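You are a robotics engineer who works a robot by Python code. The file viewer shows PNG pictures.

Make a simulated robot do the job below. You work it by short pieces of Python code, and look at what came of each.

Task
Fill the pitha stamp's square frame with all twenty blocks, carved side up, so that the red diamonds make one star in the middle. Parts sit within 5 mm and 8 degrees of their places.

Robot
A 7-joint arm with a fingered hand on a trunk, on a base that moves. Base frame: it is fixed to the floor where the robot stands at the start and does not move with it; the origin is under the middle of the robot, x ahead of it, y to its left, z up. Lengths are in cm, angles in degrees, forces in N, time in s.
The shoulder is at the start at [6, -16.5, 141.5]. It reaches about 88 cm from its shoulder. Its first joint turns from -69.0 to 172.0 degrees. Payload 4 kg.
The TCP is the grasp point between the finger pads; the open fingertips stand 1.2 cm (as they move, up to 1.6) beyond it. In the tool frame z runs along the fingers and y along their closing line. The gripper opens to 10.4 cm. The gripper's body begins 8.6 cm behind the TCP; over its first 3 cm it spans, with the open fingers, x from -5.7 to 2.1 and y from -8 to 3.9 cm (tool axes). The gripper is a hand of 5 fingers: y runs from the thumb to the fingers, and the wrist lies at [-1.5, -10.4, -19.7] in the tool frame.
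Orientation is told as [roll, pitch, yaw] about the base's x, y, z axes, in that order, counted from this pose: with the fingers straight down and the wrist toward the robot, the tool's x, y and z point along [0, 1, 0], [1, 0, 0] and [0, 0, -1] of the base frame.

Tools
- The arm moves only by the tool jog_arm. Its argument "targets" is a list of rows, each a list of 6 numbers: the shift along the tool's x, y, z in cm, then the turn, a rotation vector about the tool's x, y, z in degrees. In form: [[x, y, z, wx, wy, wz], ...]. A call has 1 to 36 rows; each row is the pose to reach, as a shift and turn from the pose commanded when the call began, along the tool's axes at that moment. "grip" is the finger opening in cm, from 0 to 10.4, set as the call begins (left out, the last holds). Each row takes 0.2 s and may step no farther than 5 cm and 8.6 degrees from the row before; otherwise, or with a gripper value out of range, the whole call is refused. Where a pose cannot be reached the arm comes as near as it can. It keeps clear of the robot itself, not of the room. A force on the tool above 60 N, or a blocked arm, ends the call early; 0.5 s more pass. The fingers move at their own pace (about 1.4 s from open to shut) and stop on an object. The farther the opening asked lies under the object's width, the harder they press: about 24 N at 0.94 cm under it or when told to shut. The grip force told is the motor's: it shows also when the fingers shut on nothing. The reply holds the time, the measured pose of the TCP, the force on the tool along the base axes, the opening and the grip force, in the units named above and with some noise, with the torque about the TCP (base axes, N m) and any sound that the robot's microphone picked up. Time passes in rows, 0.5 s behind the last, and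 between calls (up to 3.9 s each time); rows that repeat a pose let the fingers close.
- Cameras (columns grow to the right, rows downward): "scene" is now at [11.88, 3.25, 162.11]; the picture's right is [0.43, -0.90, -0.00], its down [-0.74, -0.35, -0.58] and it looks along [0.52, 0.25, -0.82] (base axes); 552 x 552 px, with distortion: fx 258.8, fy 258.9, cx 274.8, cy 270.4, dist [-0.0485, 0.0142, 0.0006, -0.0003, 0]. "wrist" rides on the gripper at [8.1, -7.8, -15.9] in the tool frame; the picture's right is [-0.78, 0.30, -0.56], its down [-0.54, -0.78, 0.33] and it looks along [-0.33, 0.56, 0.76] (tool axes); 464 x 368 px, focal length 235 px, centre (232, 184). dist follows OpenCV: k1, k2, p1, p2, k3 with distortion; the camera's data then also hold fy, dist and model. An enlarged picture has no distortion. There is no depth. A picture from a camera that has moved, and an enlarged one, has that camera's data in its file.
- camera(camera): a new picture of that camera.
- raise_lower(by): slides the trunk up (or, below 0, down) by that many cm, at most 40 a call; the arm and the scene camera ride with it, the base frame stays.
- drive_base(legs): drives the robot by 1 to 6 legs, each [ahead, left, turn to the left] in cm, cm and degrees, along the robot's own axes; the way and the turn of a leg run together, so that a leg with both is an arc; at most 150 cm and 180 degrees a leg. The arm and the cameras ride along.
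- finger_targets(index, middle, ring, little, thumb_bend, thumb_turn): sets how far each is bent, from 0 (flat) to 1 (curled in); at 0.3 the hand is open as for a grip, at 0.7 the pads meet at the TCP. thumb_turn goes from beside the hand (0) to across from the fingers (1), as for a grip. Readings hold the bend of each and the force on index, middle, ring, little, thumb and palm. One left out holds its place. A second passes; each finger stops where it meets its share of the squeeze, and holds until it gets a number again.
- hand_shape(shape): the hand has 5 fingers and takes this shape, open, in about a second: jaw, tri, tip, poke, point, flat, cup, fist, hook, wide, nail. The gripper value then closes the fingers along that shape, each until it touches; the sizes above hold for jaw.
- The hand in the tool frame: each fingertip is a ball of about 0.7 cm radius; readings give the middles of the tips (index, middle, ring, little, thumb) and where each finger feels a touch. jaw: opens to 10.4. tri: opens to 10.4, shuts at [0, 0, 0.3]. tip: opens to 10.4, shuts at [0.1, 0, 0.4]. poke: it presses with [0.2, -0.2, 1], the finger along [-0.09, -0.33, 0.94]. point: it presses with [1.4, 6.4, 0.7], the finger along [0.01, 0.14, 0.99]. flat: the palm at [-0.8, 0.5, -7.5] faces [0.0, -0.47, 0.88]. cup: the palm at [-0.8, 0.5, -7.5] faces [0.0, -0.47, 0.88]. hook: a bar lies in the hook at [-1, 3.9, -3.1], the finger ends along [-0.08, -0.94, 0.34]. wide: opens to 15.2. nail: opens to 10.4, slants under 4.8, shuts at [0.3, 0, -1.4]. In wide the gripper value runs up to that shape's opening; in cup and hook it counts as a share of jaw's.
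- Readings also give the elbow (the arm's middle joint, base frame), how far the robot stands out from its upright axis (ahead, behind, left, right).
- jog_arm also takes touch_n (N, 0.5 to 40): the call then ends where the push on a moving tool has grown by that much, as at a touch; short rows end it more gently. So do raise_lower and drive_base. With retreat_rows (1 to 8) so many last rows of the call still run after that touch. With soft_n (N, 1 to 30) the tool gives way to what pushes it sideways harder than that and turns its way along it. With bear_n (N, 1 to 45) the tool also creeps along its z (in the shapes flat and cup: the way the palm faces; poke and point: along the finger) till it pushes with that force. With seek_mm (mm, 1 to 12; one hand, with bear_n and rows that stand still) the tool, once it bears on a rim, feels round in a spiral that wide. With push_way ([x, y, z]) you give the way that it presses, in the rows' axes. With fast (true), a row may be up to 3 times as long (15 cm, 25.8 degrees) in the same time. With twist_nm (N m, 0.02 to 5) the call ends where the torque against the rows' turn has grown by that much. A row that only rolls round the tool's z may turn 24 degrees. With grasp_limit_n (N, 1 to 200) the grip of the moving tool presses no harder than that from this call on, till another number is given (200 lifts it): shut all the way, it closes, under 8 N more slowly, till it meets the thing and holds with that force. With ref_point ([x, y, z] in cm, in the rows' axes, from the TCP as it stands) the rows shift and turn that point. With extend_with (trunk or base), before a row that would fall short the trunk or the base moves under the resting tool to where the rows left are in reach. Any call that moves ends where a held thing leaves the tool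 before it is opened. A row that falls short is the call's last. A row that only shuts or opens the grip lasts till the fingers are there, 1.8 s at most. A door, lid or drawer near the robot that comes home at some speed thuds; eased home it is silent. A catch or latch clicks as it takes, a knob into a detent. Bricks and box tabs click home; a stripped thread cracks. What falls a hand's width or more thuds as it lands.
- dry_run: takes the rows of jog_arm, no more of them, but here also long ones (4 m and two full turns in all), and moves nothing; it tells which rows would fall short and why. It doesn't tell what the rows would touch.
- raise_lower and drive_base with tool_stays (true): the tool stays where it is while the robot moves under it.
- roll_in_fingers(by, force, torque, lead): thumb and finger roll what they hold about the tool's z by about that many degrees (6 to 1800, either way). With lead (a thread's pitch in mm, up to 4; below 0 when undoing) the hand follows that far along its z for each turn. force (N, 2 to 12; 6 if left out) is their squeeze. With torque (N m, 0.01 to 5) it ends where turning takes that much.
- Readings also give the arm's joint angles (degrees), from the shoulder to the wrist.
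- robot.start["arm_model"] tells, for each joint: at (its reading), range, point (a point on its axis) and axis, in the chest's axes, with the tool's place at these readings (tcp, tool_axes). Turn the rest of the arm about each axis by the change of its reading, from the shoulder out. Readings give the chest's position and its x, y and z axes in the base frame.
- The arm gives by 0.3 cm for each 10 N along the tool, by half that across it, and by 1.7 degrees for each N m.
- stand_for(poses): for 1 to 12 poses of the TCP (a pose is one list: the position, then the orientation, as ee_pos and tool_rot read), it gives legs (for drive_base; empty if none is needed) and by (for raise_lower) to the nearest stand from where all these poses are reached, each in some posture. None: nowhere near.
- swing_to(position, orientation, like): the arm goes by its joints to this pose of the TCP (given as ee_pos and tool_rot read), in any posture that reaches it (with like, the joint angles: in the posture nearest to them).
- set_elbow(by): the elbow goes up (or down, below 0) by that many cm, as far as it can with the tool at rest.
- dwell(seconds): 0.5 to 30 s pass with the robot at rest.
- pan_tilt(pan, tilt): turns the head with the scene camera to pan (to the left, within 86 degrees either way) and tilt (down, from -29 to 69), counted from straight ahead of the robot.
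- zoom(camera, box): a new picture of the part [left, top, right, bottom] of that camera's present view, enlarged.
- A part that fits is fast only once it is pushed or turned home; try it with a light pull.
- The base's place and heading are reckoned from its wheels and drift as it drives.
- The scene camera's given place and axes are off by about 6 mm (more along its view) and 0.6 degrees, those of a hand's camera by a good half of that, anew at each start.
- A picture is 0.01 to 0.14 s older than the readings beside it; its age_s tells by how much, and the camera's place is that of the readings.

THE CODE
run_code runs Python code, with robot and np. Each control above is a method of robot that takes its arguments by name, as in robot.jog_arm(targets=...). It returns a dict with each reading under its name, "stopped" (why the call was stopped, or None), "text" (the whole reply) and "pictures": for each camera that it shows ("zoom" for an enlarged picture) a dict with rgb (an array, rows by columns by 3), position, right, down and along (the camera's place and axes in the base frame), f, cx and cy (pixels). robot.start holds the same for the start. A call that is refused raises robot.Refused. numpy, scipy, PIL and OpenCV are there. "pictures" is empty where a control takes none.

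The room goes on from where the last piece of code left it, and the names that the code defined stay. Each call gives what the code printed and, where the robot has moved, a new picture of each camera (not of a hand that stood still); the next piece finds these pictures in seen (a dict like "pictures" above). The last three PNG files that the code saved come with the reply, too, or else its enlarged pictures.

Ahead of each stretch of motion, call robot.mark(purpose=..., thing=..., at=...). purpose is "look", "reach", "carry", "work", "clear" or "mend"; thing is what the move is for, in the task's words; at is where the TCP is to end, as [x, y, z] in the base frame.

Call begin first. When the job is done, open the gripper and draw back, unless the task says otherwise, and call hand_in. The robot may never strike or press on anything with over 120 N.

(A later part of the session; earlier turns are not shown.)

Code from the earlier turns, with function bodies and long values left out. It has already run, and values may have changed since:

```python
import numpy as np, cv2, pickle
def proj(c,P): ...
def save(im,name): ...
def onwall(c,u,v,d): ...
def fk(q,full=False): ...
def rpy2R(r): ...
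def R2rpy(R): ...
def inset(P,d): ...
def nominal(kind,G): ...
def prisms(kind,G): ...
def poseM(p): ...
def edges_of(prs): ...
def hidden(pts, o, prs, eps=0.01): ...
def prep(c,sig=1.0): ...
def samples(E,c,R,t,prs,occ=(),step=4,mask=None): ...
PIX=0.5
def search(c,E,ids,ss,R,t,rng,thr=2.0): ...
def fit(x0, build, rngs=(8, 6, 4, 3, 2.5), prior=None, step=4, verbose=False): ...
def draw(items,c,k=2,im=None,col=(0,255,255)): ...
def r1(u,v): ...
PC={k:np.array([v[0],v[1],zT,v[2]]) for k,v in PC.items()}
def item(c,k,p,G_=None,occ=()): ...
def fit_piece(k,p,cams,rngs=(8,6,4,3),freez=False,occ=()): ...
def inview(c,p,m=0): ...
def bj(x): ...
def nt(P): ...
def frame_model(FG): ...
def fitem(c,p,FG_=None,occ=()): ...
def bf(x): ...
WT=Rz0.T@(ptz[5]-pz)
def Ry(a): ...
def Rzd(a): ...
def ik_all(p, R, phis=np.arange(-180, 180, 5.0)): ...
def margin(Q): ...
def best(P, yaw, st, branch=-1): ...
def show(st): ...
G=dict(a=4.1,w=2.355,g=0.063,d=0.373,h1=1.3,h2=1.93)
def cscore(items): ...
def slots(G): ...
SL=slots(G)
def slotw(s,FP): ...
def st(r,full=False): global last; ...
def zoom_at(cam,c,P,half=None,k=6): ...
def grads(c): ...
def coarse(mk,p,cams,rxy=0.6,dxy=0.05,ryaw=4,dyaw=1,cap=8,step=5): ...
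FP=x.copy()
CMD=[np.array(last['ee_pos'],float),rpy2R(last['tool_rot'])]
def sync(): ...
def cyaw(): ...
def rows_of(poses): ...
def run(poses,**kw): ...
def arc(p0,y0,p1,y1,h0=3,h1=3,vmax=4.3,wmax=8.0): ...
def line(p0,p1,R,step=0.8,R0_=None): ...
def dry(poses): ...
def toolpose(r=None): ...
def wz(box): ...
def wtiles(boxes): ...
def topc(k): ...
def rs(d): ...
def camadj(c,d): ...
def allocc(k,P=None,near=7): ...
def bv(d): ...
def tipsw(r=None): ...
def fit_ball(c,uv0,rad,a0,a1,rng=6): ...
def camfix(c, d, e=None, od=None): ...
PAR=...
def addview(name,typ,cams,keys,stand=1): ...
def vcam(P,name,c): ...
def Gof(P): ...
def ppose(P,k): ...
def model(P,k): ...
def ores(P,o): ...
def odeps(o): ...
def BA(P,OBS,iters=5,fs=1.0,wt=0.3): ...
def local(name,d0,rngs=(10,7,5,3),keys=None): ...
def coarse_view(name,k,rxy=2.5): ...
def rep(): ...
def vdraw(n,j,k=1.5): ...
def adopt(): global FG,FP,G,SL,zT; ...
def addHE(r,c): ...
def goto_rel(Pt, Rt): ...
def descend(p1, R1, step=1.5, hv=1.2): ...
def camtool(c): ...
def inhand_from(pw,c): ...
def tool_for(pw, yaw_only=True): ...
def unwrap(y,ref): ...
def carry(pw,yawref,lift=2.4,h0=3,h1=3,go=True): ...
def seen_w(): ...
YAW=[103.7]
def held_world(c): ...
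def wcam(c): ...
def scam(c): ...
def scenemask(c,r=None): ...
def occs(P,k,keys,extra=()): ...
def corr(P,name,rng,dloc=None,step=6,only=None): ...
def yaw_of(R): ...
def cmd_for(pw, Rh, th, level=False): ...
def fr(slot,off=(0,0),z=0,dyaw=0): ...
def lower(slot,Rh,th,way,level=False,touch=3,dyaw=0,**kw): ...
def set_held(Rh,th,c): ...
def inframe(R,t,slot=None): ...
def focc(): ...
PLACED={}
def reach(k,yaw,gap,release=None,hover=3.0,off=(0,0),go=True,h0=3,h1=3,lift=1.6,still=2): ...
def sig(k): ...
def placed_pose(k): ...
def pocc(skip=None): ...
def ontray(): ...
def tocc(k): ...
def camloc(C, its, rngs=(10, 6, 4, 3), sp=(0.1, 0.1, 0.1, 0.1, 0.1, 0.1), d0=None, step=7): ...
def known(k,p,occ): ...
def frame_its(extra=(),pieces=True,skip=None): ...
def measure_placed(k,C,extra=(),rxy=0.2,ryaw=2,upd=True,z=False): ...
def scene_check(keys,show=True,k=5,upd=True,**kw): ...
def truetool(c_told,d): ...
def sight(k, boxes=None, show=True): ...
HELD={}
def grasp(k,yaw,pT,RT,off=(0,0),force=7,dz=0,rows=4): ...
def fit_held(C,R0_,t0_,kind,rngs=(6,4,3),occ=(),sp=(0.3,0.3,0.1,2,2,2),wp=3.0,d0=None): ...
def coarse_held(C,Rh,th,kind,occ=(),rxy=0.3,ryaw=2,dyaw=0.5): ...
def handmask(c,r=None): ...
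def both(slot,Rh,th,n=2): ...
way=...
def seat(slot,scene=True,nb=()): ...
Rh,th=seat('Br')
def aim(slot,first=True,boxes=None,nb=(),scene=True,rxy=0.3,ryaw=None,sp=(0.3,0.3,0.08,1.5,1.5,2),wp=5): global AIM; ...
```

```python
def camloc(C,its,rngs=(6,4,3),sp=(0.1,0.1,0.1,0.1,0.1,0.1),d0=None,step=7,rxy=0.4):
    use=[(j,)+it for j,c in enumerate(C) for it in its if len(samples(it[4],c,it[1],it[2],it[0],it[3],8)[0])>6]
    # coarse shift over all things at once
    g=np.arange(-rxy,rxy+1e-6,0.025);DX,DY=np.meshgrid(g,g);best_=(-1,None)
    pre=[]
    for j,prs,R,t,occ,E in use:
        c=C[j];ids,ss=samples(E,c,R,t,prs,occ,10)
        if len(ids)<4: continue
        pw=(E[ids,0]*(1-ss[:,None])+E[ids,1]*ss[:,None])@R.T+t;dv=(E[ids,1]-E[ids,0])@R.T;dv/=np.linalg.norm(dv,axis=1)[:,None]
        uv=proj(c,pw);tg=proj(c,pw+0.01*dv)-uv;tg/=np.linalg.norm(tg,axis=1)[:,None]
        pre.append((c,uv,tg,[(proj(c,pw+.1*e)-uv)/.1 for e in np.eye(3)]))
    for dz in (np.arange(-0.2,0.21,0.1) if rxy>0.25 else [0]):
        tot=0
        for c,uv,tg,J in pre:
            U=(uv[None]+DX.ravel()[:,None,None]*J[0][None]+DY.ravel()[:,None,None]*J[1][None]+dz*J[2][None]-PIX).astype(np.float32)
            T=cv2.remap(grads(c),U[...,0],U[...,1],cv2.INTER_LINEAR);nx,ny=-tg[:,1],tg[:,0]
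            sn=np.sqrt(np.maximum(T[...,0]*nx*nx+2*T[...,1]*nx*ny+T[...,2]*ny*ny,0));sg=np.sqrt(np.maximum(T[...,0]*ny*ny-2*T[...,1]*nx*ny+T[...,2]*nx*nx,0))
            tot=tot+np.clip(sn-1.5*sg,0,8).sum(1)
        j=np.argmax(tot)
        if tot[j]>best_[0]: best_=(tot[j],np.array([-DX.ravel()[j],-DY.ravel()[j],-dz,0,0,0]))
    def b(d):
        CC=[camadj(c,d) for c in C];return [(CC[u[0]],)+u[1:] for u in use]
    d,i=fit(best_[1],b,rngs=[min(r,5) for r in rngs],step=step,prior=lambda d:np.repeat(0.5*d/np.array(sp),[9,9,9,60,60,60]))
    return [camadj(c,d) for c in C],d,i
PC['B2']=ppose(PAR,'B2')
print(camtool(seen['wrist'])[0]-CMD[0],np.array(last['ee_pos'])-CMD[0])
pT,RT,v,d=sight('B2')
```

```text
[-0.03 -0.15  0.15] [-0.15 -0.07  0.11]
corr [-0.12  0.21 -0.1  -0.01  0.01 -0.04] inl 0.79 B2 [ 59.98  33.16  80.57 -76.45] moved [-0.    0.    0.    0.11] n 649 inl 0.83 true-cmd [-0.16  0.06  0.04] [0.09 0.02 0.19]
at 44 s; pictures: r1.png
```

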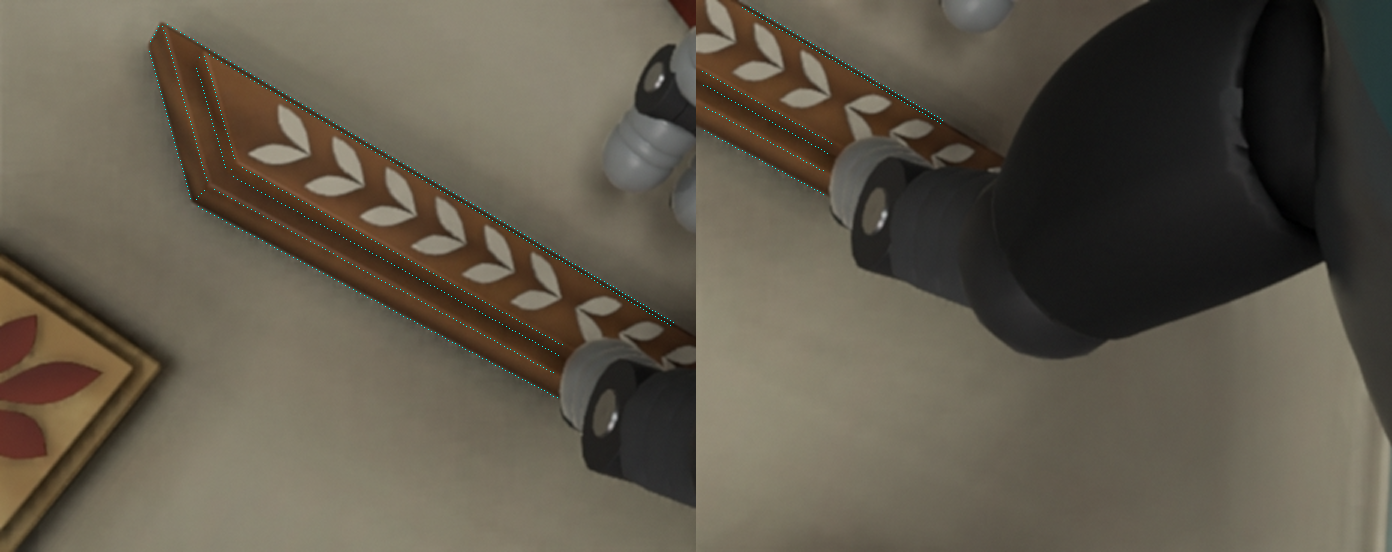

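```python
def wp(p,y,z=87): return (np.r_[p[:2],z],rpy2R([0,0,y]))
def chain(pts,n=3):
    out=[];p0=CMD[0];y0=YAW[0]
    for p,y in pts:
        p=np.r_[p[:2],87]
        for i in range(1,n+1): out.append((p0+(p-p0)*i/n,rpy2R([0,0,y0+(y-y0)*i/n])))
        p0,y0=p,y
    return out
print(robot.dry_run(targets=rows_of(chain([(fr('Bl'),105),(PC['B4'],-77),(fr('Bf'),15)],6)))['text'])
print(robot.dry_run(targets=rows_of(chain([(fr('Bf'),15),(PC['B4'],103),(fr('Bl'),-75)],6)))['text'])
print(robot.dry_run(targets=rows_of(chain([(fr('Bf'),15),(PC['B4'],-77),(fr('Bl'),105)],6)))['text'])
def postures(P,yaw):
    c=np.array(last['chest position']);Rc=np.array(last['chest axes']).T
    Q=ik_all(Rc.T@(P-c),Rc.T@rpy2R([0,0,yaw]),np.arange(-180,180,10.));m=margin(Q).min(1)
    Q=Q[(m>0)&(Q[:,9]+c[2]>94)];Q[:,7:]=Q[:,7:]@Rc.T+c;return Q
print(postures(np.r_[PC['B4'][:2],85],-77).round(0))
print(postures(np.r_[fr('Bl')[:2],85],-75).round(0))
```

```text
would fall short: row 12, 13 (row 12: joint 7 at its end (1 is at the shoulder); short by 0.9 cm and 77.0 degrees; another posture of the arm reaches the last pose; with extend_with the robot looks for a place from which the rows are in reach)
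fingertips at the last pose, as now bent (base frame): [[72.5, 3.0, 86.5], [73.1, 1.4, 86.5], [70.8, -1.0, 92.5], [71.0, -2.2, 93.1], [68.7, 1.1, 86.6]]
every row is in reach
fingertips at the last pose, as now bent (base frame): [[62.0, 5.8, 86.5], [60.3, 5.3, 86.5], [58.0, 7.6, 92.5], [56.8, 7.3, 93.1], [60.0, 9.7, 86.6]]
would fall short: row 12, 13 (row 12: joint 7 at its end (1 is at the shoulder); short by 0.9 cm and 80.0 degrees; another posture of the arm reaches the last pose; with extend_with the robot looks for a place from which the rows are in reach)
fingertips at the last pose, as now bent (base frame): [[59.2, 9.2, 86.5], [60.8, 9.8, 86.5], [63.2, 7.5, 92.5], [64.4, 7.7, 93.1], [61.1, 5.4, 86.6]]
[[  94.   37. -146.   76.   87.  -71.  153.   56.   19.  129.]
 [  89.   41. -135.   76.   79.  -77.  152.   55.   16.  127.]
 [  82.   45. -122.   76.   72.  -83.  150.   55.   14.  124.]
 [  75.   48. -109.   76.   64.  -89.  148.   54.   13.  122.]
 [  66.   49.  -94.   76.   56.  -94.  145.   53.   11.  119.]
 [  57.   48.  -79.   76.   48.  -99.  141.   52.   11.  116.]
 [  48.   47.  -65.   76.   39. -104.  136.   50.   11.  113.]
 [  41.   43.  -52.   76.   30. -107.  131.   49.   11.  110.]
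 [  36.   39.  -40.   76.   20. -110.  125.   47.   12.  108.]
 [  31.   34.  -30.   76.   10. -112.  118.   45.   13.  105.]
 [  28.   29.  -20.   76.    0. -112.  111.   43.   15.  103.]
 [  26.   23.  -11.   76.  -10. -112.  105.   42.   17.  102.]
 [  26.   17.   -3.   76.  -20. -110.   98.   40.   20.  100.]
 [  26.   11.    5.   76.  -30. -107.   92.   39.   23.  100.]
 [  27.    6.   13.   76.  -39. -104.   87.   38.   26.  100.]
 [  28.   -0.   21.   76.  -48.  -99.   82.   37.   29.  100.]
 [  31.   -6.   29.   76.  -56.  -94.   78.   36.   32.  101.]
 [  34.  -11.   38.   76.  -64.  -89.   75.   36.   35.  102.]
 [  38.  -15.   46.   76.  -72.  -83.   72.   36.   38.  104.]
 [  43.  -19.   56.   76.  -79.  -77.   71.   36.   40.  106.]
 [  49.  -22.   66.   76.  -87.  -71.   70.   36.   42.  108.]
 [  74.  -23.  108.   76. -122.  -46.   77.   41.   46.  120.]
 [  80.  -20.  118.   76. -134.  -41.   83.   43.   46.  122.]
 [  85.  -17.  128.   76. -147.  -37.   90.   44.   45.  125.]
 [  90.  -13.  137.   76. -163.  -35.  100.   46.   43.  127.]
 [  94.   37. -146.   76.  -93.   71.  -27.   56.   19.  129.]
 [  89.   41. -135.   76. -101.   77.  -28.   55.   16.  127.]
 [  82.   45. -122.   76. -108.   83.  -30.   55.   14.  124.]
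 [  75.   48. -109.   76. -116.   89.  -32.   54.   13.  122.]
 [  66.   49.  -94.   76. -124.   94.  -35.   53.   11.  119.]
 [  57.   48.  -79.   76. -132.   99.  -39.   52.   11.  116.]
 [  48.   47.  -65.   76. -141.  104.  -44.   50.   11.  113.]
 [  41.   43.  -52.   76. -150.  107.  -49.   49.   11.  110.]
 [  36.   39.  -40.   76. -160.  110.  -55.   47.   12.  108.]
 [  26.   17.   -3.   76.  160.  110.  -82.   40.   20.  100.]
 [  26.   11.    5.   76.  150.  107.  -88.   39.   23.  100.]
 [  27.    6.   13.   76.  141.  104.  -93.   38.   26.  100.]
 [  28.   -0.   21.   76.  132.   99.  -98.   37.   29.  100.]
 [  31.   -6.   29.   76.  124.   94. -102.   36.   32.  101.]
 [  34.  -11.   38.   76.  116.   89. -105.   36.   35.  102.]
 [  38.  -15.   46.   76.  108.   83. -108.   36.   38.  104.]
 [  43.  -19.   56.   76.  101.   77. -109.   36.   40.  106.]
 [  49.  -22.   66.   76.   93.   71. -110.   36.   42.  108.]
 [  74.  -23.  108.   76.   58.   46. -103.   41.   46.  120.]
 [  80.  -20.  118.   76.   46.   41.  -97.   43.   46.  122.]
 [  85.  -17.  128.   76.   33.   37.  -90.   44.   45.  125.]
 [  90.  -13.  137.   76.   17.   35.  -80.   46.   43.  127.]
 [  94.   -8.  146.   76.    0.   34.  -69.   48.   41.  129.]]
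[[  89.   78. -135.  107.   51.  -79.  154.   46.   -3.  127.]
 [  47.   81.  -87.  107.   47.  -85.  148.   44.   -5.  124.]
 [   8.   78.  -42.  107.   41.  -91.  142.   42.   -6.  120.]
 [  -7.   71.  -21.  107.   35.  -96.  136.   39.   -7.  117.]
 [ -13.   64.  -10.  107.   28. -100.  129.   37.   -6.  113.]
 [ -15.   56.   -2.  107.   21. -104.  121.   34.   -5.  110.]
 [ -14.   48.    4.  107.   13. -106.  113.   32.   -3.  106.]
 [ -13.   40.    9.  107.    5. -107.  105.   30.   -1.  103.]
 [ -11.   33.   14.  107.   -3. -107.   96.   29.    2.  101.]
 [  -9.   25.   19.  107.  -11. -106.   87.   27.    6.   98.]
 [  -6.   18.   24.  107.  -19. -104.   79.   26.   10.   97.]
 [  -2.   11.   30.  107.  -26. -101.   71.   26.   14.   96.]
 [   2.    4.   36.  107.  -33.  -97.   64.   26.   18.   95.]
 [   7.   -2.   42.  107.  -39.  -92.   57.   26.   23.   95.]
 [  13.   -7.   48.  107.  -45.  -87.   51.   27.   27.   96.]
 [  19.  -12.   56.  107.  -50.  -81.   46.   28.   31.   97.]
 [  26.  -16.   64.  107.  -55.  -74.   41.   30.   35.   99.]
 [  33.  -19.   72.  107.  -59.  -67.   36.   32.   38.  102.]
 [  42.  -21.   81.  107.  -62.  -60.   31.   34.   40.  105.]
 [  50.  -21.   90.  107.  -66.  -53.   27.   37.   42.  108.]
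 [  58.  -21.  100.  107.  -68.  -45.   23.   39.   43.  111.]
 [  66.  -19.  109.  107.  -71.  -37.   18.   41.   44.  115.]
 [  74.  -16.  117.  107.  -72.  -29.   14.   44.   43.  119.]
 [  81.  -12.  125.  107.  -73.  -22.    8.   46.   42.  122.]
 [  87.   -7.  132.  107.  -70.  -14.   -1.   48.   40.  126.]
 [  92.   -1.  139.  107.  -54.   -6.  -23.   50.   38.  129.]
 [  97.    5.  145.  107.   38.   -5. -121.   52.   35.  131.]
 [  89.   78. -135.  107. -129.   79.  -26.   46.   -3.  127.]
 [  47.   81.  -87.  107. -133.   85.  -32.   44.   -5.  124.]
 [   8.   78.  -42.  107. -139.   91.  -38.   42.   -6.  120.]
 [  -7.   71.  -21.  107. -145.   96.  -44.   39.   -7.  117.]
 [ -13.   64.  -10.  107. -152.  100.  -51.   37.   -6.  113.]
 [ -15.   56.   -2.  107. -159.  104.  -59.   34.   -5.  110.]
 [  -6.   18.   24.  107.  161.  104. -101.   26.   10.   97.]
 [  -2.   11.   30.  107.  154.  101. -109.   26.   14.   96.]
 [   2.    4.   36.  107.  147.   97. -116.   26.   18.   95.]
 [   7.   -2.   42.  107.  141.   92. -123.   26.   23.   95.]
 [  13.   -7.   48.  107.  135.   87. -129.   27.   27.   96.]
 [  19.  -12.   56.  107.  130.   81. -134.   28.   31.   97.]
 [  26.  -16.   64.  107.  125.   74. -139.   30.   35.   99.]
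 [  33.  -19.   72.  107.  121.   67. -144.   32.   38.  102.]
 [  42.  -21.   81.  107.  118.   60. -149.   34.   40.  105.]
 [  50.  -21.   90.  107.  114.   53. -153.   37.   42.  108.]
 [  58.  -21.  100.  107.  112.   45. -157.   39.   43.  111.]
 [  66.  -19.  109.  107.  109.   37. -162.   41.   44.  115.]
 [  74.  -16.  117.  107.  108.   29. -166.   44.   43.  119.]
 [  92.   -1.  139.  107.  126.    6.  157.   50.   38.  129.]
 [  97.    5.  145.  107. -142.    5.   59.   52.   35.  131.]]
at 44 s; pictures: scene, wrist
```

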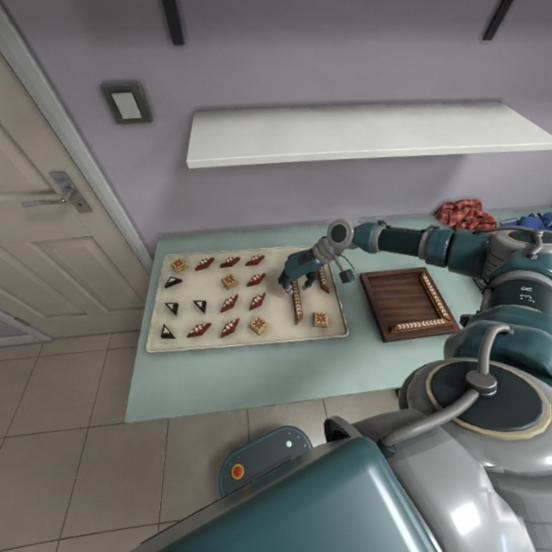

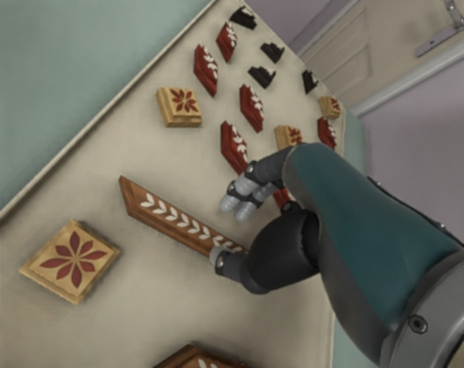

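```python
if grasp('B2',PC['B2'][3]+180,pT,RT) and 0.9<last['finger_gap']<1.5:
    carry(fr('Bf',(-0.1,0.05),2.3),15);print('q',last['joint angles'],'elbow',last['elbow'],last.get('touch'))
    Rh,th=aim('Bf',nb=['B3'])
```

```text
t45.1 stop: None pos [59.99, 32.98, 82.99] rot [0.2, 0.0, 103.7] F [0.1, -0.4, 0.6] gap 2.69 grip 0.0 ff [0.1, 0.1, 0.0, 0.0, 0.0, 0.0]
t46.8 stop: None pos [60.12, 32.99, 83.01] rot [0.2, 0.0, 103.7] F [0.7, -0.7, 1.4] gap 1.23 grip 6.9 ff [3.4, 3.8, 0.1, 0.1, 6.8, 0.1]
tips [0.98, 1.06, 0.39] [-0.83, 1.36, 0.38] [-0.03, -1.5, 0.27] touch [[0.93, 0.61, 0.57], [-0.62, 0.87, 0.87], None, None, [-0.03, -0.95, 0.34]]
21 rows every row is in reach [70.86  1.68 86.  ] 15.128143682683685
t51.5 stop: None pos [70.92, 1.44, 85.91] rot [-0.1, 0.4, 15.0] F [-0.2, -0.5, -0.3] gap 1.18 grip 7.5 ff [2.8, 4.1, 0.0, 0.1, 7.1, 0.1]
q [32.8, 94.3, -80.4, 86.2, 68.9, -7.6, 35.0] elbow [40.04, -8.49, 129.1] [[0.89, 0.58, 0.44], [-0.58, 0.82, 0.88], None, None, [0.05, -1.0, 0.33]]
corr [-0.07 -0.   -0.12 -0.03 -0.   -0.  ] inl 0.84 0.87 true-cmd [-0.02 -0.19 -0.09] [-0.04  0.32 -0.13]
held B2 off -0.532 -0.121 z 2.312 yaw 0.55 tilt 3.5 0.3 score 5.2 n 1327 inl 0.79 shift in hand [ 0.01 -0.1  -0.1 ] dyaw 0.7
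Traceback (most recent call last):
  File "code37", line 31, in measure_placed
    x,i=fit_piece(k,q,C,rngs=(3,2.5),occ=oc,freez=z);sl=PLACED[k]['slot']
        ~~~~~~~~~^^^^^^^^^^^^^^^^^^^^^^^^^^^^^^^^^^^
  File "code10", line 7, in fit_piece
    x,i=fit([p[0],p[1],p[3]]+([p[2]] if freez else []),b,rngs)
        ~~~^^^^^^^^^^^^^^^^^^^^^^^^^^^^^^^^^^^^^^^^^^^^^^^^^^^
  File "code9", line 109, in fit
    s=least_squares(res,x,loss='soft_l1' if rng>4 else 'cauchy',f_scale=max(0.6,rng/5),x_scale='jac',max_nfev=12,diff_step=None);x=s.x
  File "code9", line 108, in res
    return np.concatenate(r)
           ~~~~~~~~~~~~~~^^^
ValueError: need at least one array to concatenate
at 52 s; pictures: scene, wrist, 144_zoom.png, 145_zoom.png, 147_zoom.png
```

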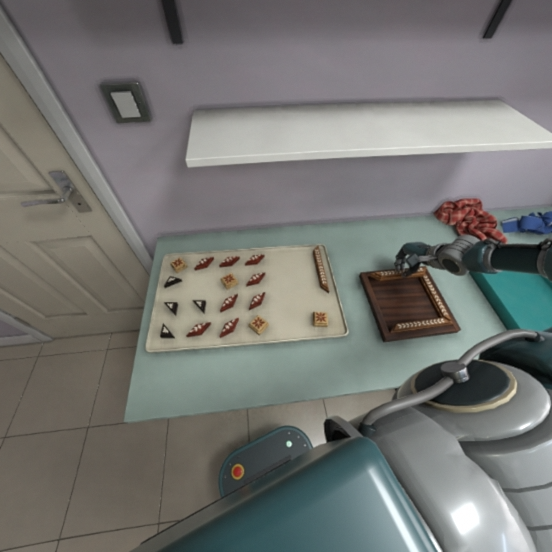

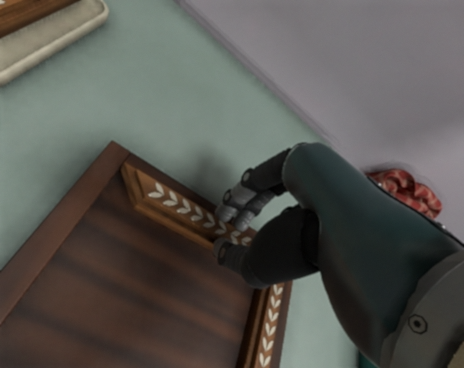

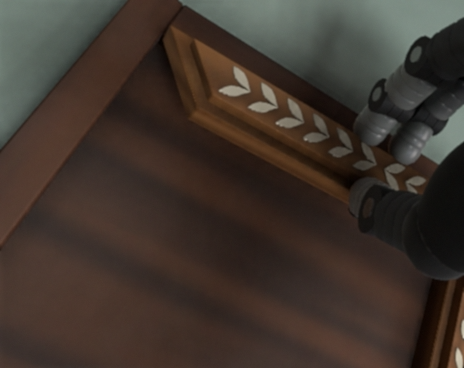

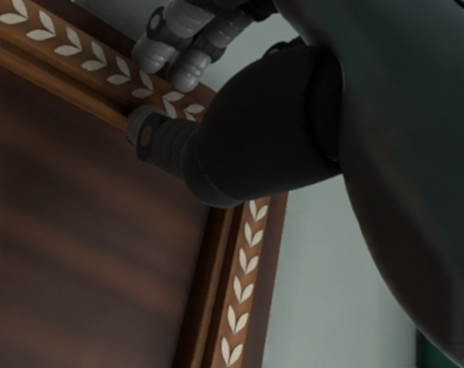

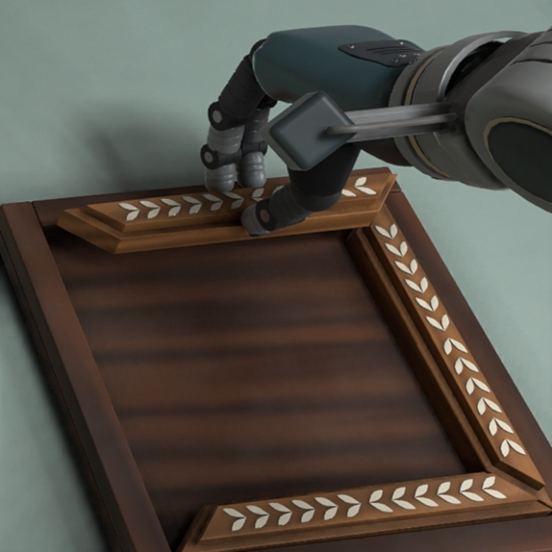

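```python
def fit_piece(k,p,cams,rngs=(8,6,4,3),freez=False,occ=(),p0=None):
    x0=np.array([p[0],p[1],p[3]]+([p[2]] if freez else []));xp=x0 if p0 is None else np.array([p0[0],p0[1],p0[3]]+([p0[2]] if freez else []))
    def b(x):
        q=[x[0],x[1],x[3] if freez else p[2],x[2]]
        return [item(c,k,q,occ=occ) for c in cams]
    s=np.array([0.15,0.15,3]+([0.5] if freez else []))
    x,i=fit(x0,b,rngs,prior=lambda x:np.repeat((x-xp)/s,4)*0.5)
    return np.array([x[0],x[1],x[3] if freez else p[2],x[2]]),i
def measure_placed(k,C,extra=(),rxy=0.2,ryaw=2,upd=True,z=False):
    oc=pocc(k)+focc()+list(extra);p=placed_pose(k)
    C=[c for c in C if len(samples(edges_of(prisms(k[0],G)),c,*poseM(p),prisms(k[0],G),oc,4)[0])>25]
    if not C: print(k,'not seen');return
    q,s=coarse(lambda c,p:item(c,k,p,occ=oc),p,C,rxy=rxy,dxy=0.025,ryaw=ryaw,dyaw=0.25 if k[0]=='B' else 1,step=4)
    x,i=fit_piece(k,q,C,rngs=(3,2.5),occ=oc,freez=z,p0=p);sl=PLACED[k]['slot']
    print(k,sl,inframe(*poseM(x),sl)[:-13],'score %.1f n %d inl %.2f'%(s,i['n'],i['inl']))
    o=Rzd(FP[3]).T@(x[:3]-FP[:3]);off=np.r_[o[:2]-SL[sl][:2],x[3]-FP[3]-SL[sl][2]]
    if upd: PLACED[k]['off']=off
    return off
Rh,th=aim('Bf',boxes=[[100,140,255,263],[190,245,345,368]])
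measure_placed('B3',AIM['CC']+AIM['Cs'],[(prisms('B',G),Rh,th)],rxy=0.1,ryaw=0.5)
```

```text
corr [-0.07 -0.   -0.13 -0.03 -0.01 -0.  ] inl 0.83 0.88 true-cmd [-0.02 -0.19 -0.1 ] [-0.05  0.32 -0.13]
held B2 off -0.533 -0.118 z 2.316 yaw 0.55 tilt 3.4 0.3 score 5.3 n 1128 inl 0.78 shift in hand [ 0.01 -0.1  -0.12] dyaw 0.7
B3 Br off 0.080 -0.029 z 0.000 yaw -0.01 score 8.0 n 800 inl 0.72
at 52 s; pictures: r1.png
```

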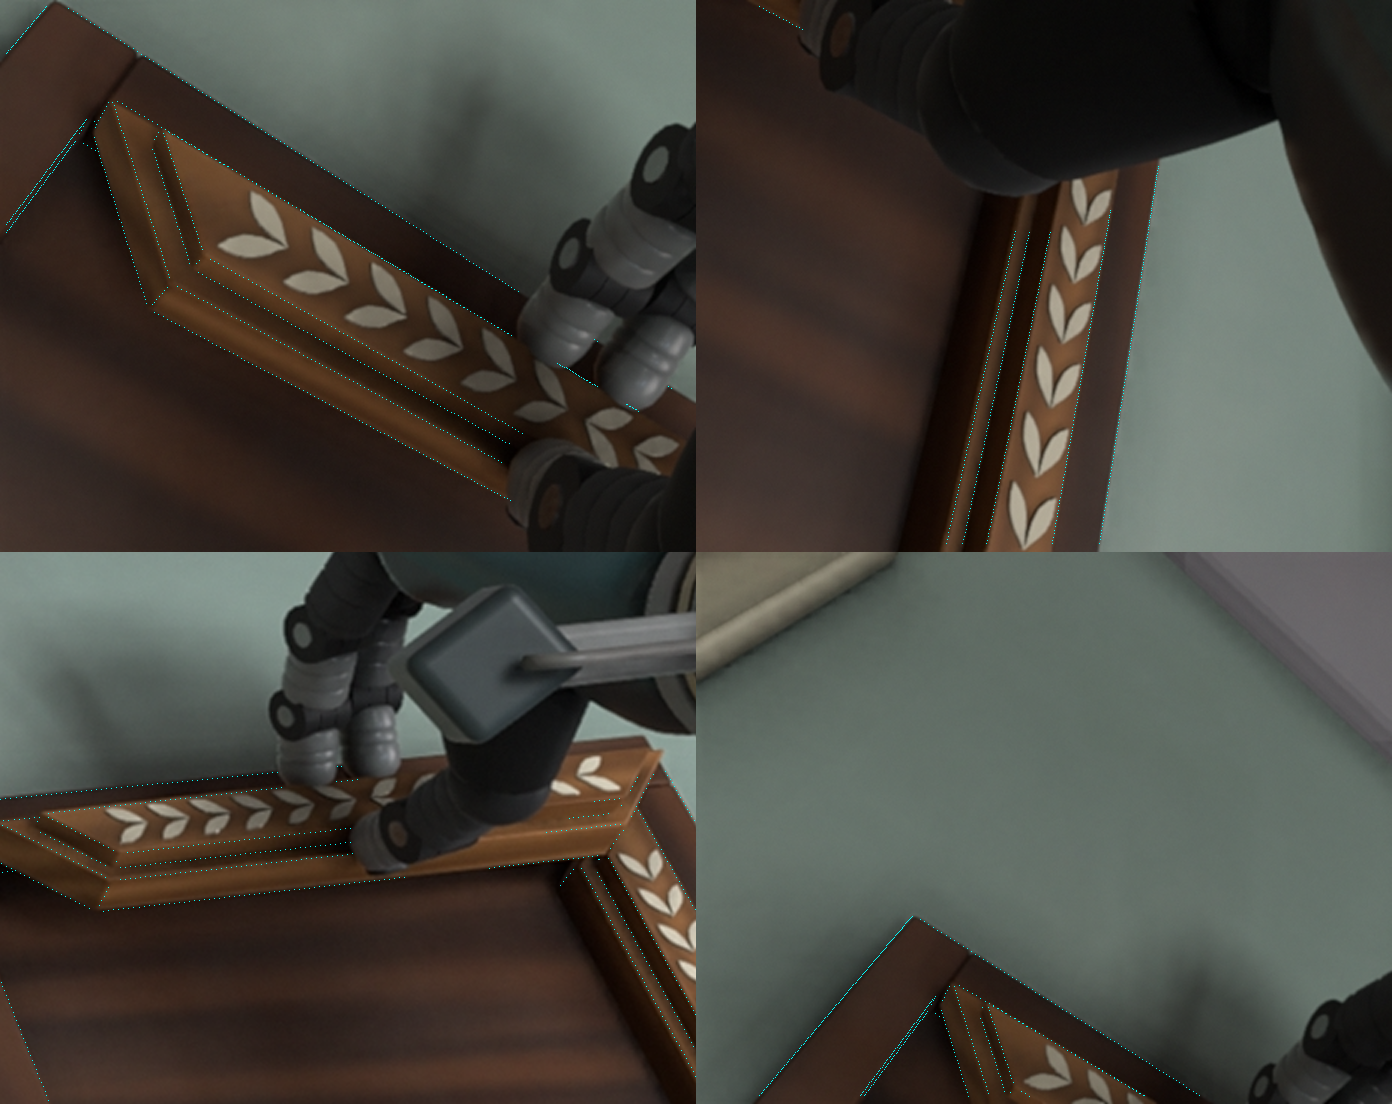

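```python
way=[((-0.04,0.05),2.3),((-0.04,0.05),2.0),((-0.04,0.05),1.65),((-0.04,0.05),1.25),((-0.04,0.05),0.85),((-0.03,0.05),0.5),((-0.02,0.04),0.22),((-0.01,0.04),0.08),((-0.01,0.04),0.0)]
lower('Bf',Rh,th,way,level=True);print(last['joint angles'],last.get('touch'))
def seat(slot,boxes=None):
    # pose of the held block from its known place in the fingers
    k=HELD['k'];W=seen_w();addHE(last,W)
    if boxes is None: boxes=[[85,140,240,263],[175,205,330,328]] if k[0]=='B' else [[172,180,288,272],[130,130,330,289]]
    v=wtiles(boxes)+wtiles([[40,20,270,202],[40,150,270,332],[150,186,380,368]])
    Rh,th=held_world(W);ho=[(prisms(k[0],G),Rh,th)]
    CC,d,i=camloc([wcam(c) for c in v],frame_its(ho),rngs=(5,4,3));Wt=camadj(W,d);Rh,th=held_world(Wt);oc=focc()+pocc()
    (R2,t2),dd,i2=fit_held(CC[:2],Rh,th,k[0],rngs=(5,3),occ=oc,sp=(0.1,0.1,0.03,1,1,1),wp=6)
    print('seat',k,inframe(Rh,th,slot),'| refit',inframe(R2,t2,slot),'inl %.2f %.2f'%(i['inl'],i2['inl']),'true-cmd',(camtool(Wt)[0]-CMD[0]).round(2))
    its=frame_its([(prisms(k[0],G),Rh,th)])+[(prisms(k[0],G),Rh,th,oc)]
    save(np.hstack([draw([(c,)+it for it in its],c,k=1.5) for c in CC[:2]]),'r1.png');return Rh,th
Rh,th=seat('Bf')
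```

```text
t54.1 stop: stopped in row 8: the force on the tool changed by as much as was asked; the commanded pose now lies on the row's line, as far along as the tool got pos [71.08, 1.72, 84.1] rot [0.1, -3.2, 14.6] F [-0.5, -0.5, 0.1] gap 1.21 grip 7.0 ff [3.8, 3.1, 0.0, 0.0, 6.7, 0.1]
[60.8, 92.2, -110.7, 84.9, 12.0, -4.8, 91.1] [[0.92, 0.68, 0.47], [-0.9, 0.55, 0.3], None, None, [0.01, -0.97, 0.23]]
seat B2 off -0.127 0.100 z 0.414 yaw 0.32 tilt -0.3 0.2 | refit off -0.140 0.174 z 0.421 yaw -0.45 tilt -0.7 -1.2 inl 0.81 0.88 true-cmd [-0.05  0.04 -0.09]
at 54 s; pictures: scene, wrist, r1.png
```

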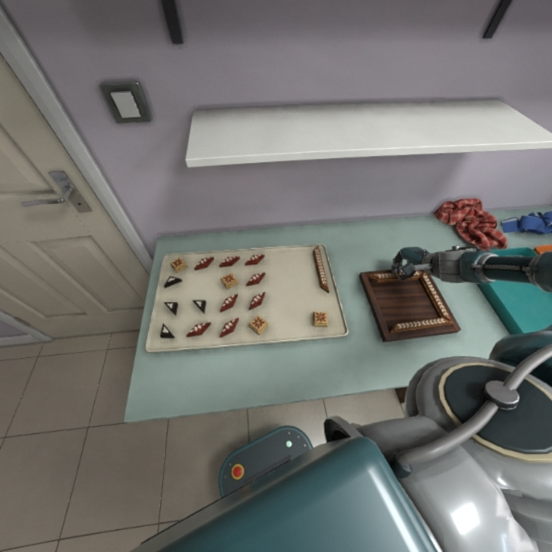

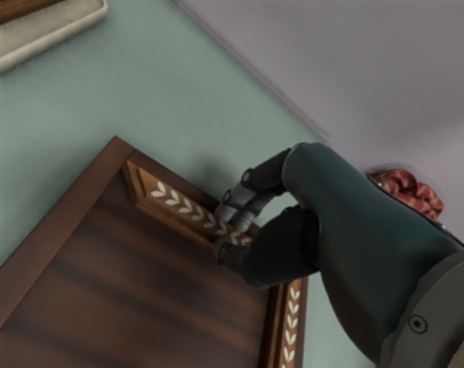

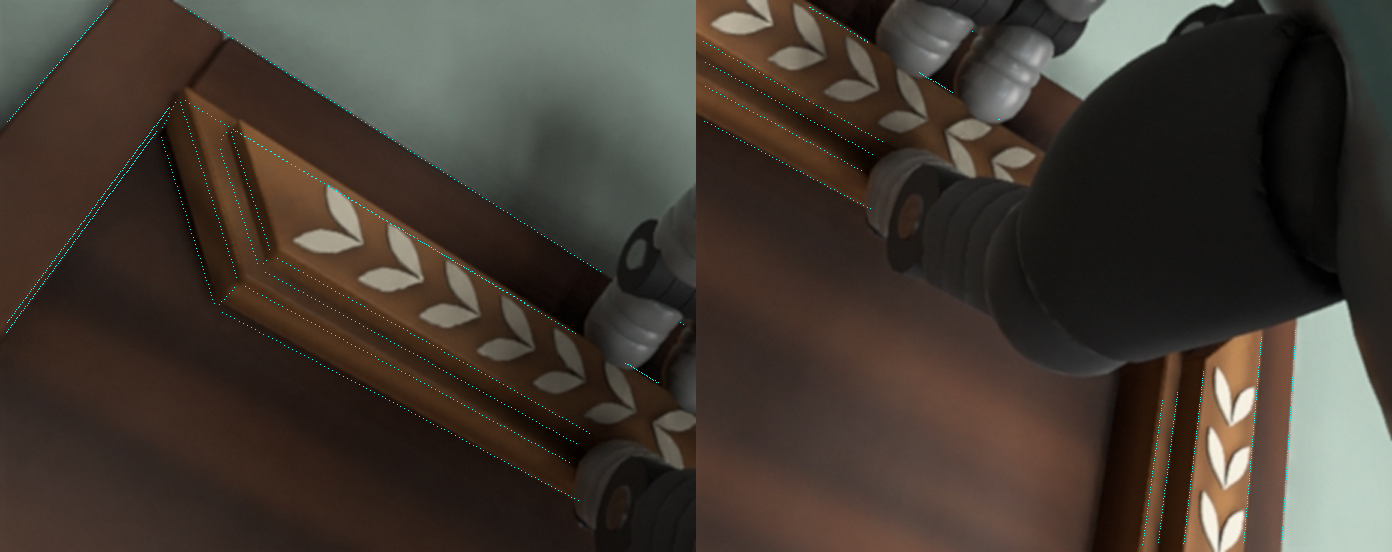

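```python
Rh,th=aim('Bf',first=False,boxes=[[100,130,216,222],[140,160,295,283]],sp=(0.3,0.3,0.2,4,4,3),wp=2)
c=AIM['Cs'][0];save(cv2.resize(c['rgb'][100:340,0:480],None,fx=3,fy=3,interpolation=cv2.INTER_CUBIC),'r2.png')
print(last['text'])
```

```text
corr [-0.01  0.03  0.03 -0.01 -0.   -0.02] inl 0.82 0.87 true-cmd [-0.05  0.03 -0.08] [-0.   -0.11  0.17]
held B2 off -0.139 0.150 z 0.414 yaw 0.14 tilt -0.7 -2.3 score 6.4 n 1351 inl 0.87 shift in hand [ 0.05 -0.01  0.01] dyaw -0.2
time: 54.1
ee_pos: [71.08, 1.72, 84.1]
tool_rot: [0.1, -3.2, 14.6]
contact_force: [-0.5, -0.5, 0.1]
ft_torque: [0.05, 0.02, 0.03]
finger_gap: 1.21
grip_force: 7.0
shape: tri
bend: [0.67, 0.68, 1.0, 1.0, 0.64, 1.0]
finger forces: [3.8, 3.1, 0.0, 0.0, 6.7, 0.1]
fingertips: [[0.98, 1.06, 0.39], [-0.93, 1.08, 0.28], [-2.62, -0.37, -6.55], [-3.75, -0.65, -7.04], [-0.03, -1.5, 0.27]]
touch: [[0.92, 0.68, 0.47], [-0.9, 0.55, 0.3], -, -, [0.01, -0.97, 0.23]]
joint angles: [60.8, 92.2, -110.7, 84.9, 12.0, -4.8, 91.1]
elbow: [39.78, -8.24, 127.54]
joints allow a turn about the tool's z of: [190.0, -100.0]
trunk travel left (down, up): [-78.0, 13.0]
robot x, y, heading: [6.68, 30.38, 32.9]
stands out: [42.6, 24.0, 24.0, 65.6]
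chest position: [7.43, 30.26, 128.38]
chest axes: [[0.839, 0.5441, -0.0008], [-0.5441, 0.839, 0.0047], [0.0032, -0.0035, 1.0]]
head pan, tilt: [-24.9, 54.0]
stopped in row 8: the force on the tool changed by as much as was asked; the commanded pose now lies on the row's line, as far along as the tool got
at 54 s; pictures: r1.png, r2.png
```

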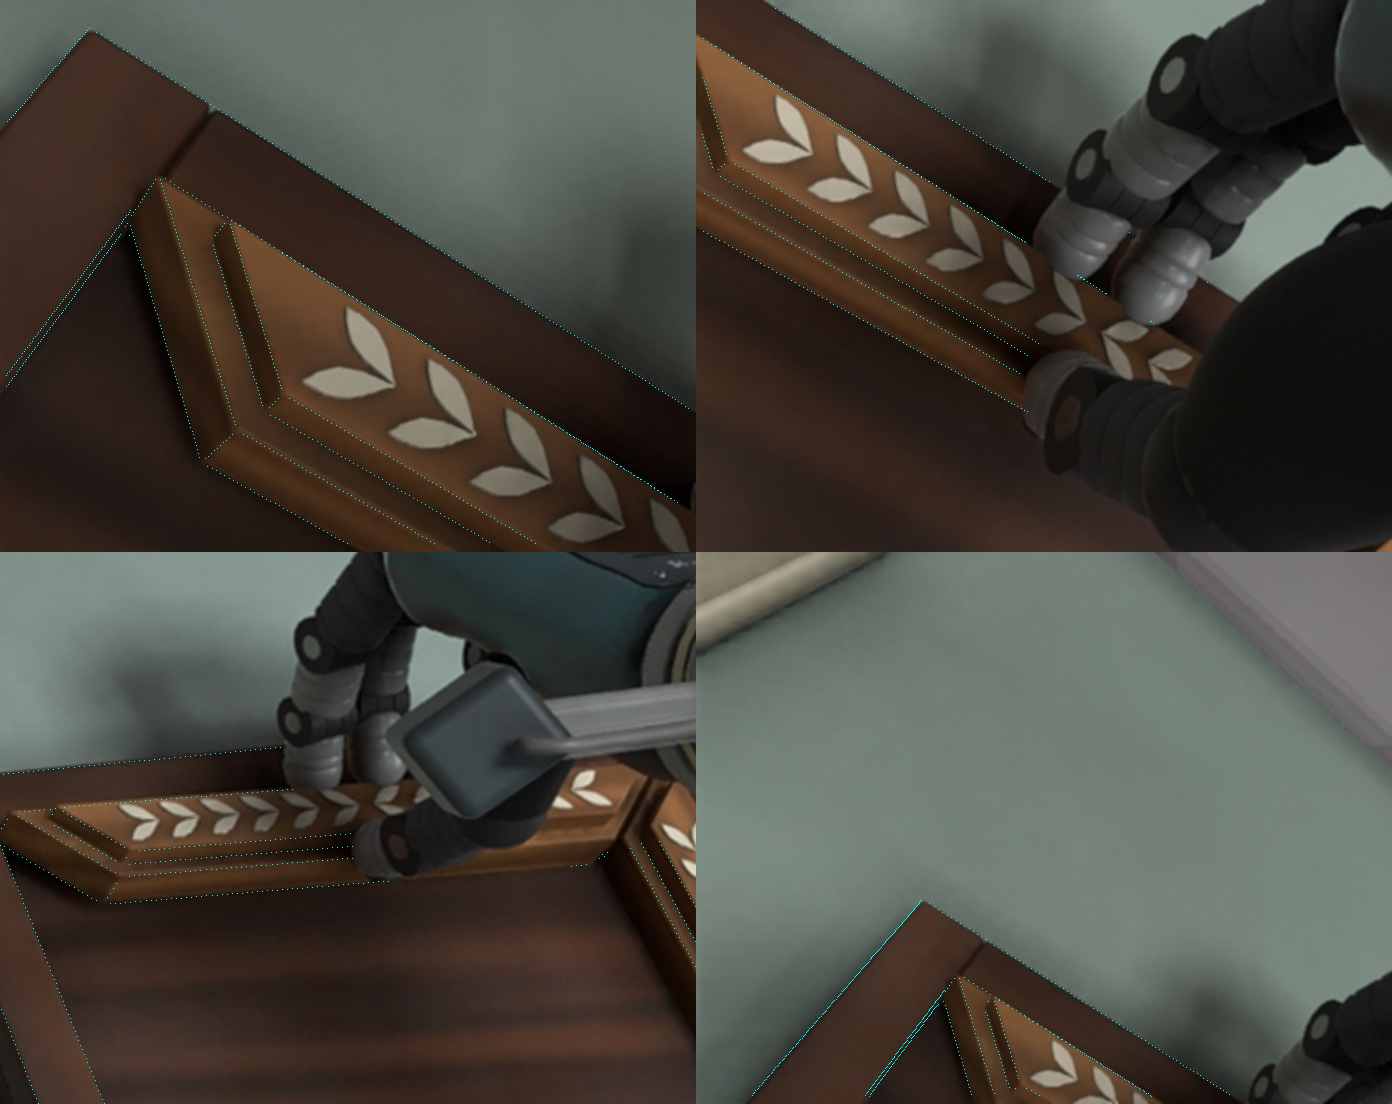

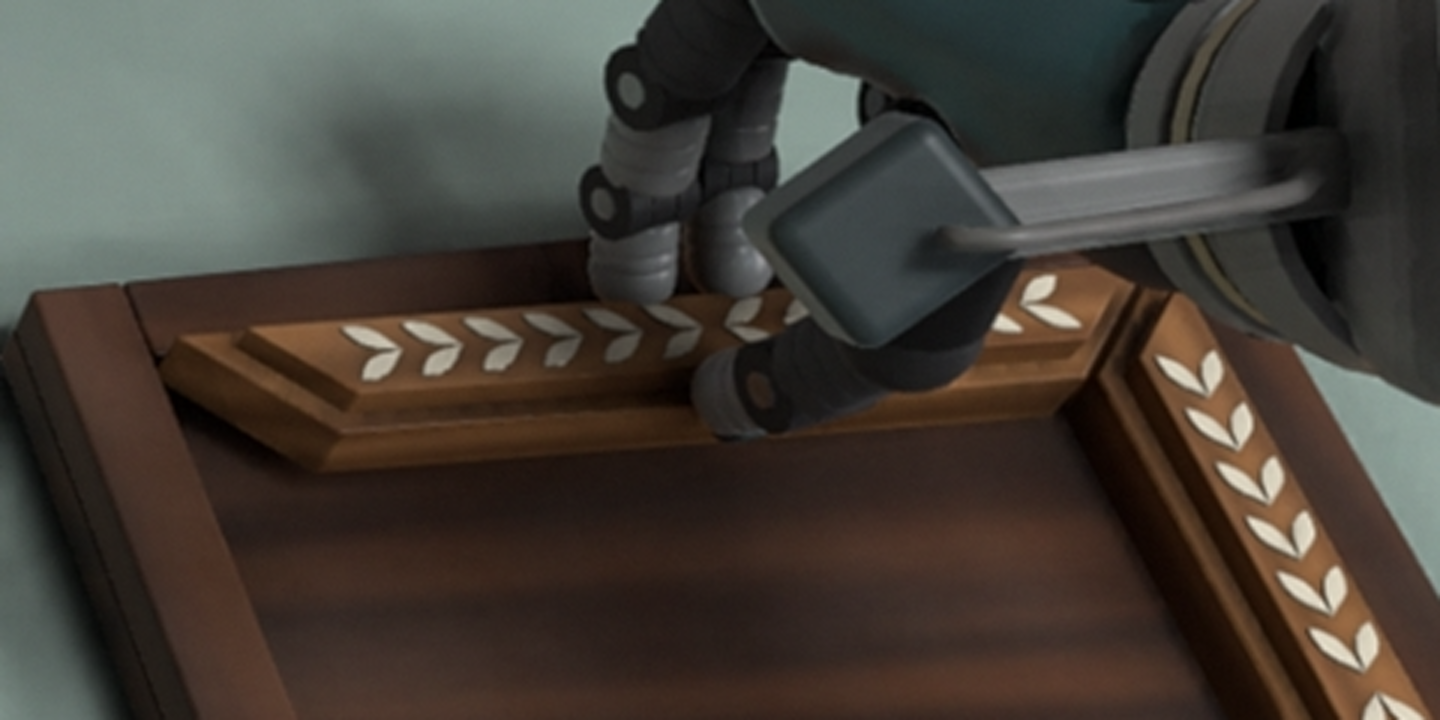

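```python
way=[((-0.10,0.06),0.44),((-0.06,0.0),0.42),((-0.04,0.0),0.28),((-0.02,0.01),0.14),((-0.02,0.01),0.05)]
ps=[cmd_for(fr('Bf',o,z),Rh,th) for o,z in way]
robot.mark(purpose='mend',thing='border strip',at=ps[-1][0].tolist());run(ps,touch_n=5);print(last['joint angles'],last.get('touch'))
Rh,th=aim('Bf',first=False,boxes=[[100,130,216,222],[140,160,295,283]],sp=(0.3,0.3,0.2,4,4,3),wp=2)
```

```text
t55.3 stop: None pos [71.12, 1.77, 83.8] rot [0.3, -3.2, 14.2] F [-0.5, 0.3, -1.4] gap 1.21 grip 6.8 ff [3.2, 4.2, 0.0, 0.0, 6.7, 0.0]
[61.6, 91.6, -111.9, 84.3, 9.7, -4.9, 94.1] [[0.86, 0.6, 0.38], [-1.03, 0.58, 0.41], None, None, [0.01, -0.92, 0.31]]
corr [-0.03  0.15 -0.06 -0.01 -0.    0.  ] inl 0.84 0.88 true-cmd [-0.07  0.13 -0.02] [ 0.07  0.07 -0.27]
held B2 off 0.075 0.130 z -0.053 yaw 0.42 tilt -0.1 -1.8 score 6.3 n 1281 inl 0.79 shift in hand [-0.    0.07  0.16] dyaw 0.9
at 55 s; pictures: scene, wrist, r1.png
```

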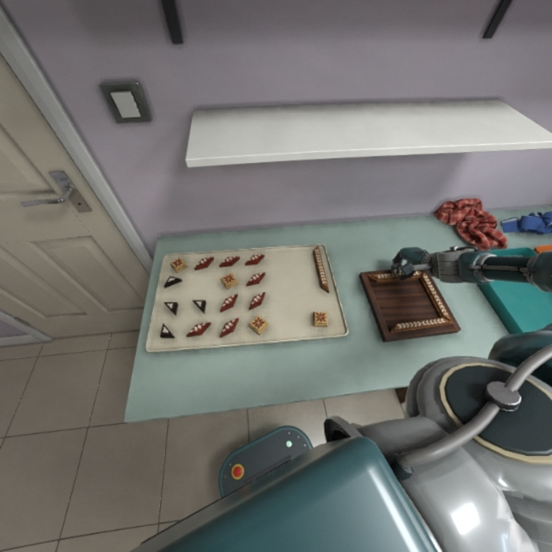

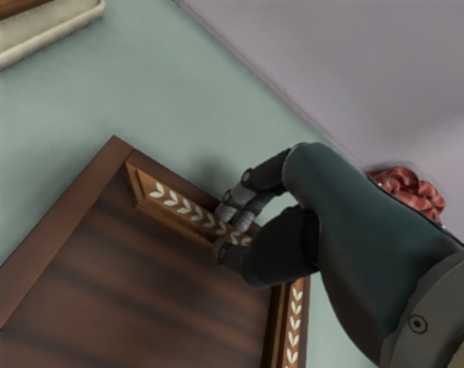

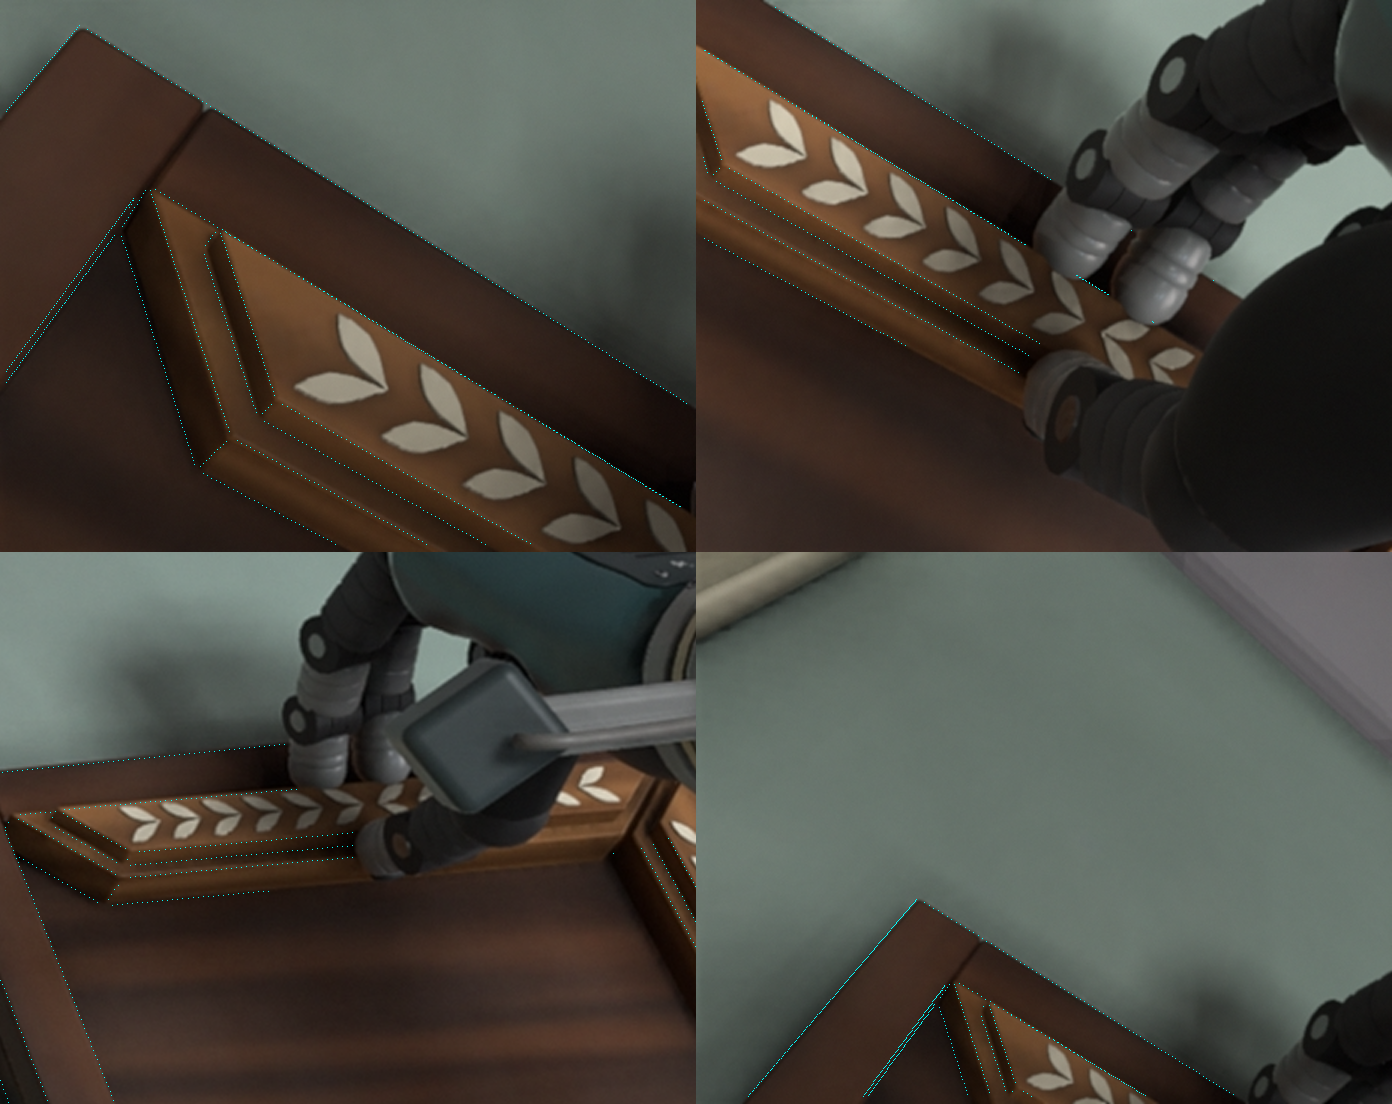

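```python
def scenemask(c,r=None):
    r=r or last;p,R=toolpose(r);tips=np.array(r['fingertips']);caps=[]
    for j in range(4):
        x=tips[j][0]
        if tips[j][2]>-2.5: caps+=[(tips[j],0.8,tips[j]+[0,1.6,-1.2],0.9),(tips[j]+[0,1.6,-1.2],0.9,tips[j]+[0,2.6,-3.4],1.0),(tips[j]+[0,2.6,-3.4],1.0,[x,2.2,-8],1.2)]
        else: caps+=[(tips[j],0.8,[x,2.5,-5.5],1.2)]
    caps+=[(tips[4],0.9,tips[4]+[0,-1.6,-2.2],1.05),(tips[4]+[0,-1.6,-2.2],1.05,[0,-3.5,-7.5],1.9),([0,1,-8.5],2.1,[-1.5,-6,-14],3.2),([-3.5,1,-8.5],2.1,[-1.5,-6,-14],3.2),([-1.5,-6,-14],3.4,WT,4),([8.4,-8.2,-16.5],1.9,[8.4,-8.2,-16.5],1.9),([8.4,-8.2,-16.5],0.7,[2,-9,-17],0.7)]
    caps=[(R@np.array(a)+p,ra,R@np.array(b)+p,rb) for a,ra,b,rb in caps]+[(R@WT+p,4,np.array(r['elbow']),5)]
    m=np.zeros(c['rgb'].shape[:2],np.uint8);c2=scam(c)
    for a,ra,b,rb in caps:
        for s in np.linspace(0,1,14):
            X=a*(1-s)+b*s;dep=(X-c2['position'])@c2['along']
            if dep<5: continue
            uv=proj(c2,X)[0]
            if np.abs(uv).max()<5000: cv2.circle(m,(int(uv[0]),int(uv[1])),int((ra*(1-s)+rb*s)*c['f']/dep),1,-1)
    c['_mask']=m>0;return c
Rh,th=aim('Bf',first=False,boxes=[[100,130,216,222],[140,160,295,283]],sp=(0.3,0.3,0.2,4,4,3),wp=2,rxy=0.1)
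c=AIM['Cs'][0];im=draw([(c,prisms('B',G),Rh,th,focc()+pocc())],c,k=2.5)
cn,_=cv2.findContours(cv2.resize(c['_mask'].astype(np.uint8),None,fx=2.5,fy=2.5),cv2.RETR_LIST,cv2.CHAIN_APPROX_NONE);cv2.drawContours(im,cn,-1,(255,0,255),1);save(im[:900],'r2.png')
```

```text
corr [-0.03  0.15 -0.06 -0.01 -0.   -0.  ] inl 0.85 0.86 true-cmd [-0.07  0.14 -0.02] [ 0.07  0.06 -0.27]
held B2 off 0.115 0.142 z -0.121 yaw 0.64 tilt -0.2 -2.2 score 6.4 n 1299 inl 0.78 shift in hand [0.   0.04 0.07] dyaw 0.2
at 55 s; pictures: r1.png, r2.png
```

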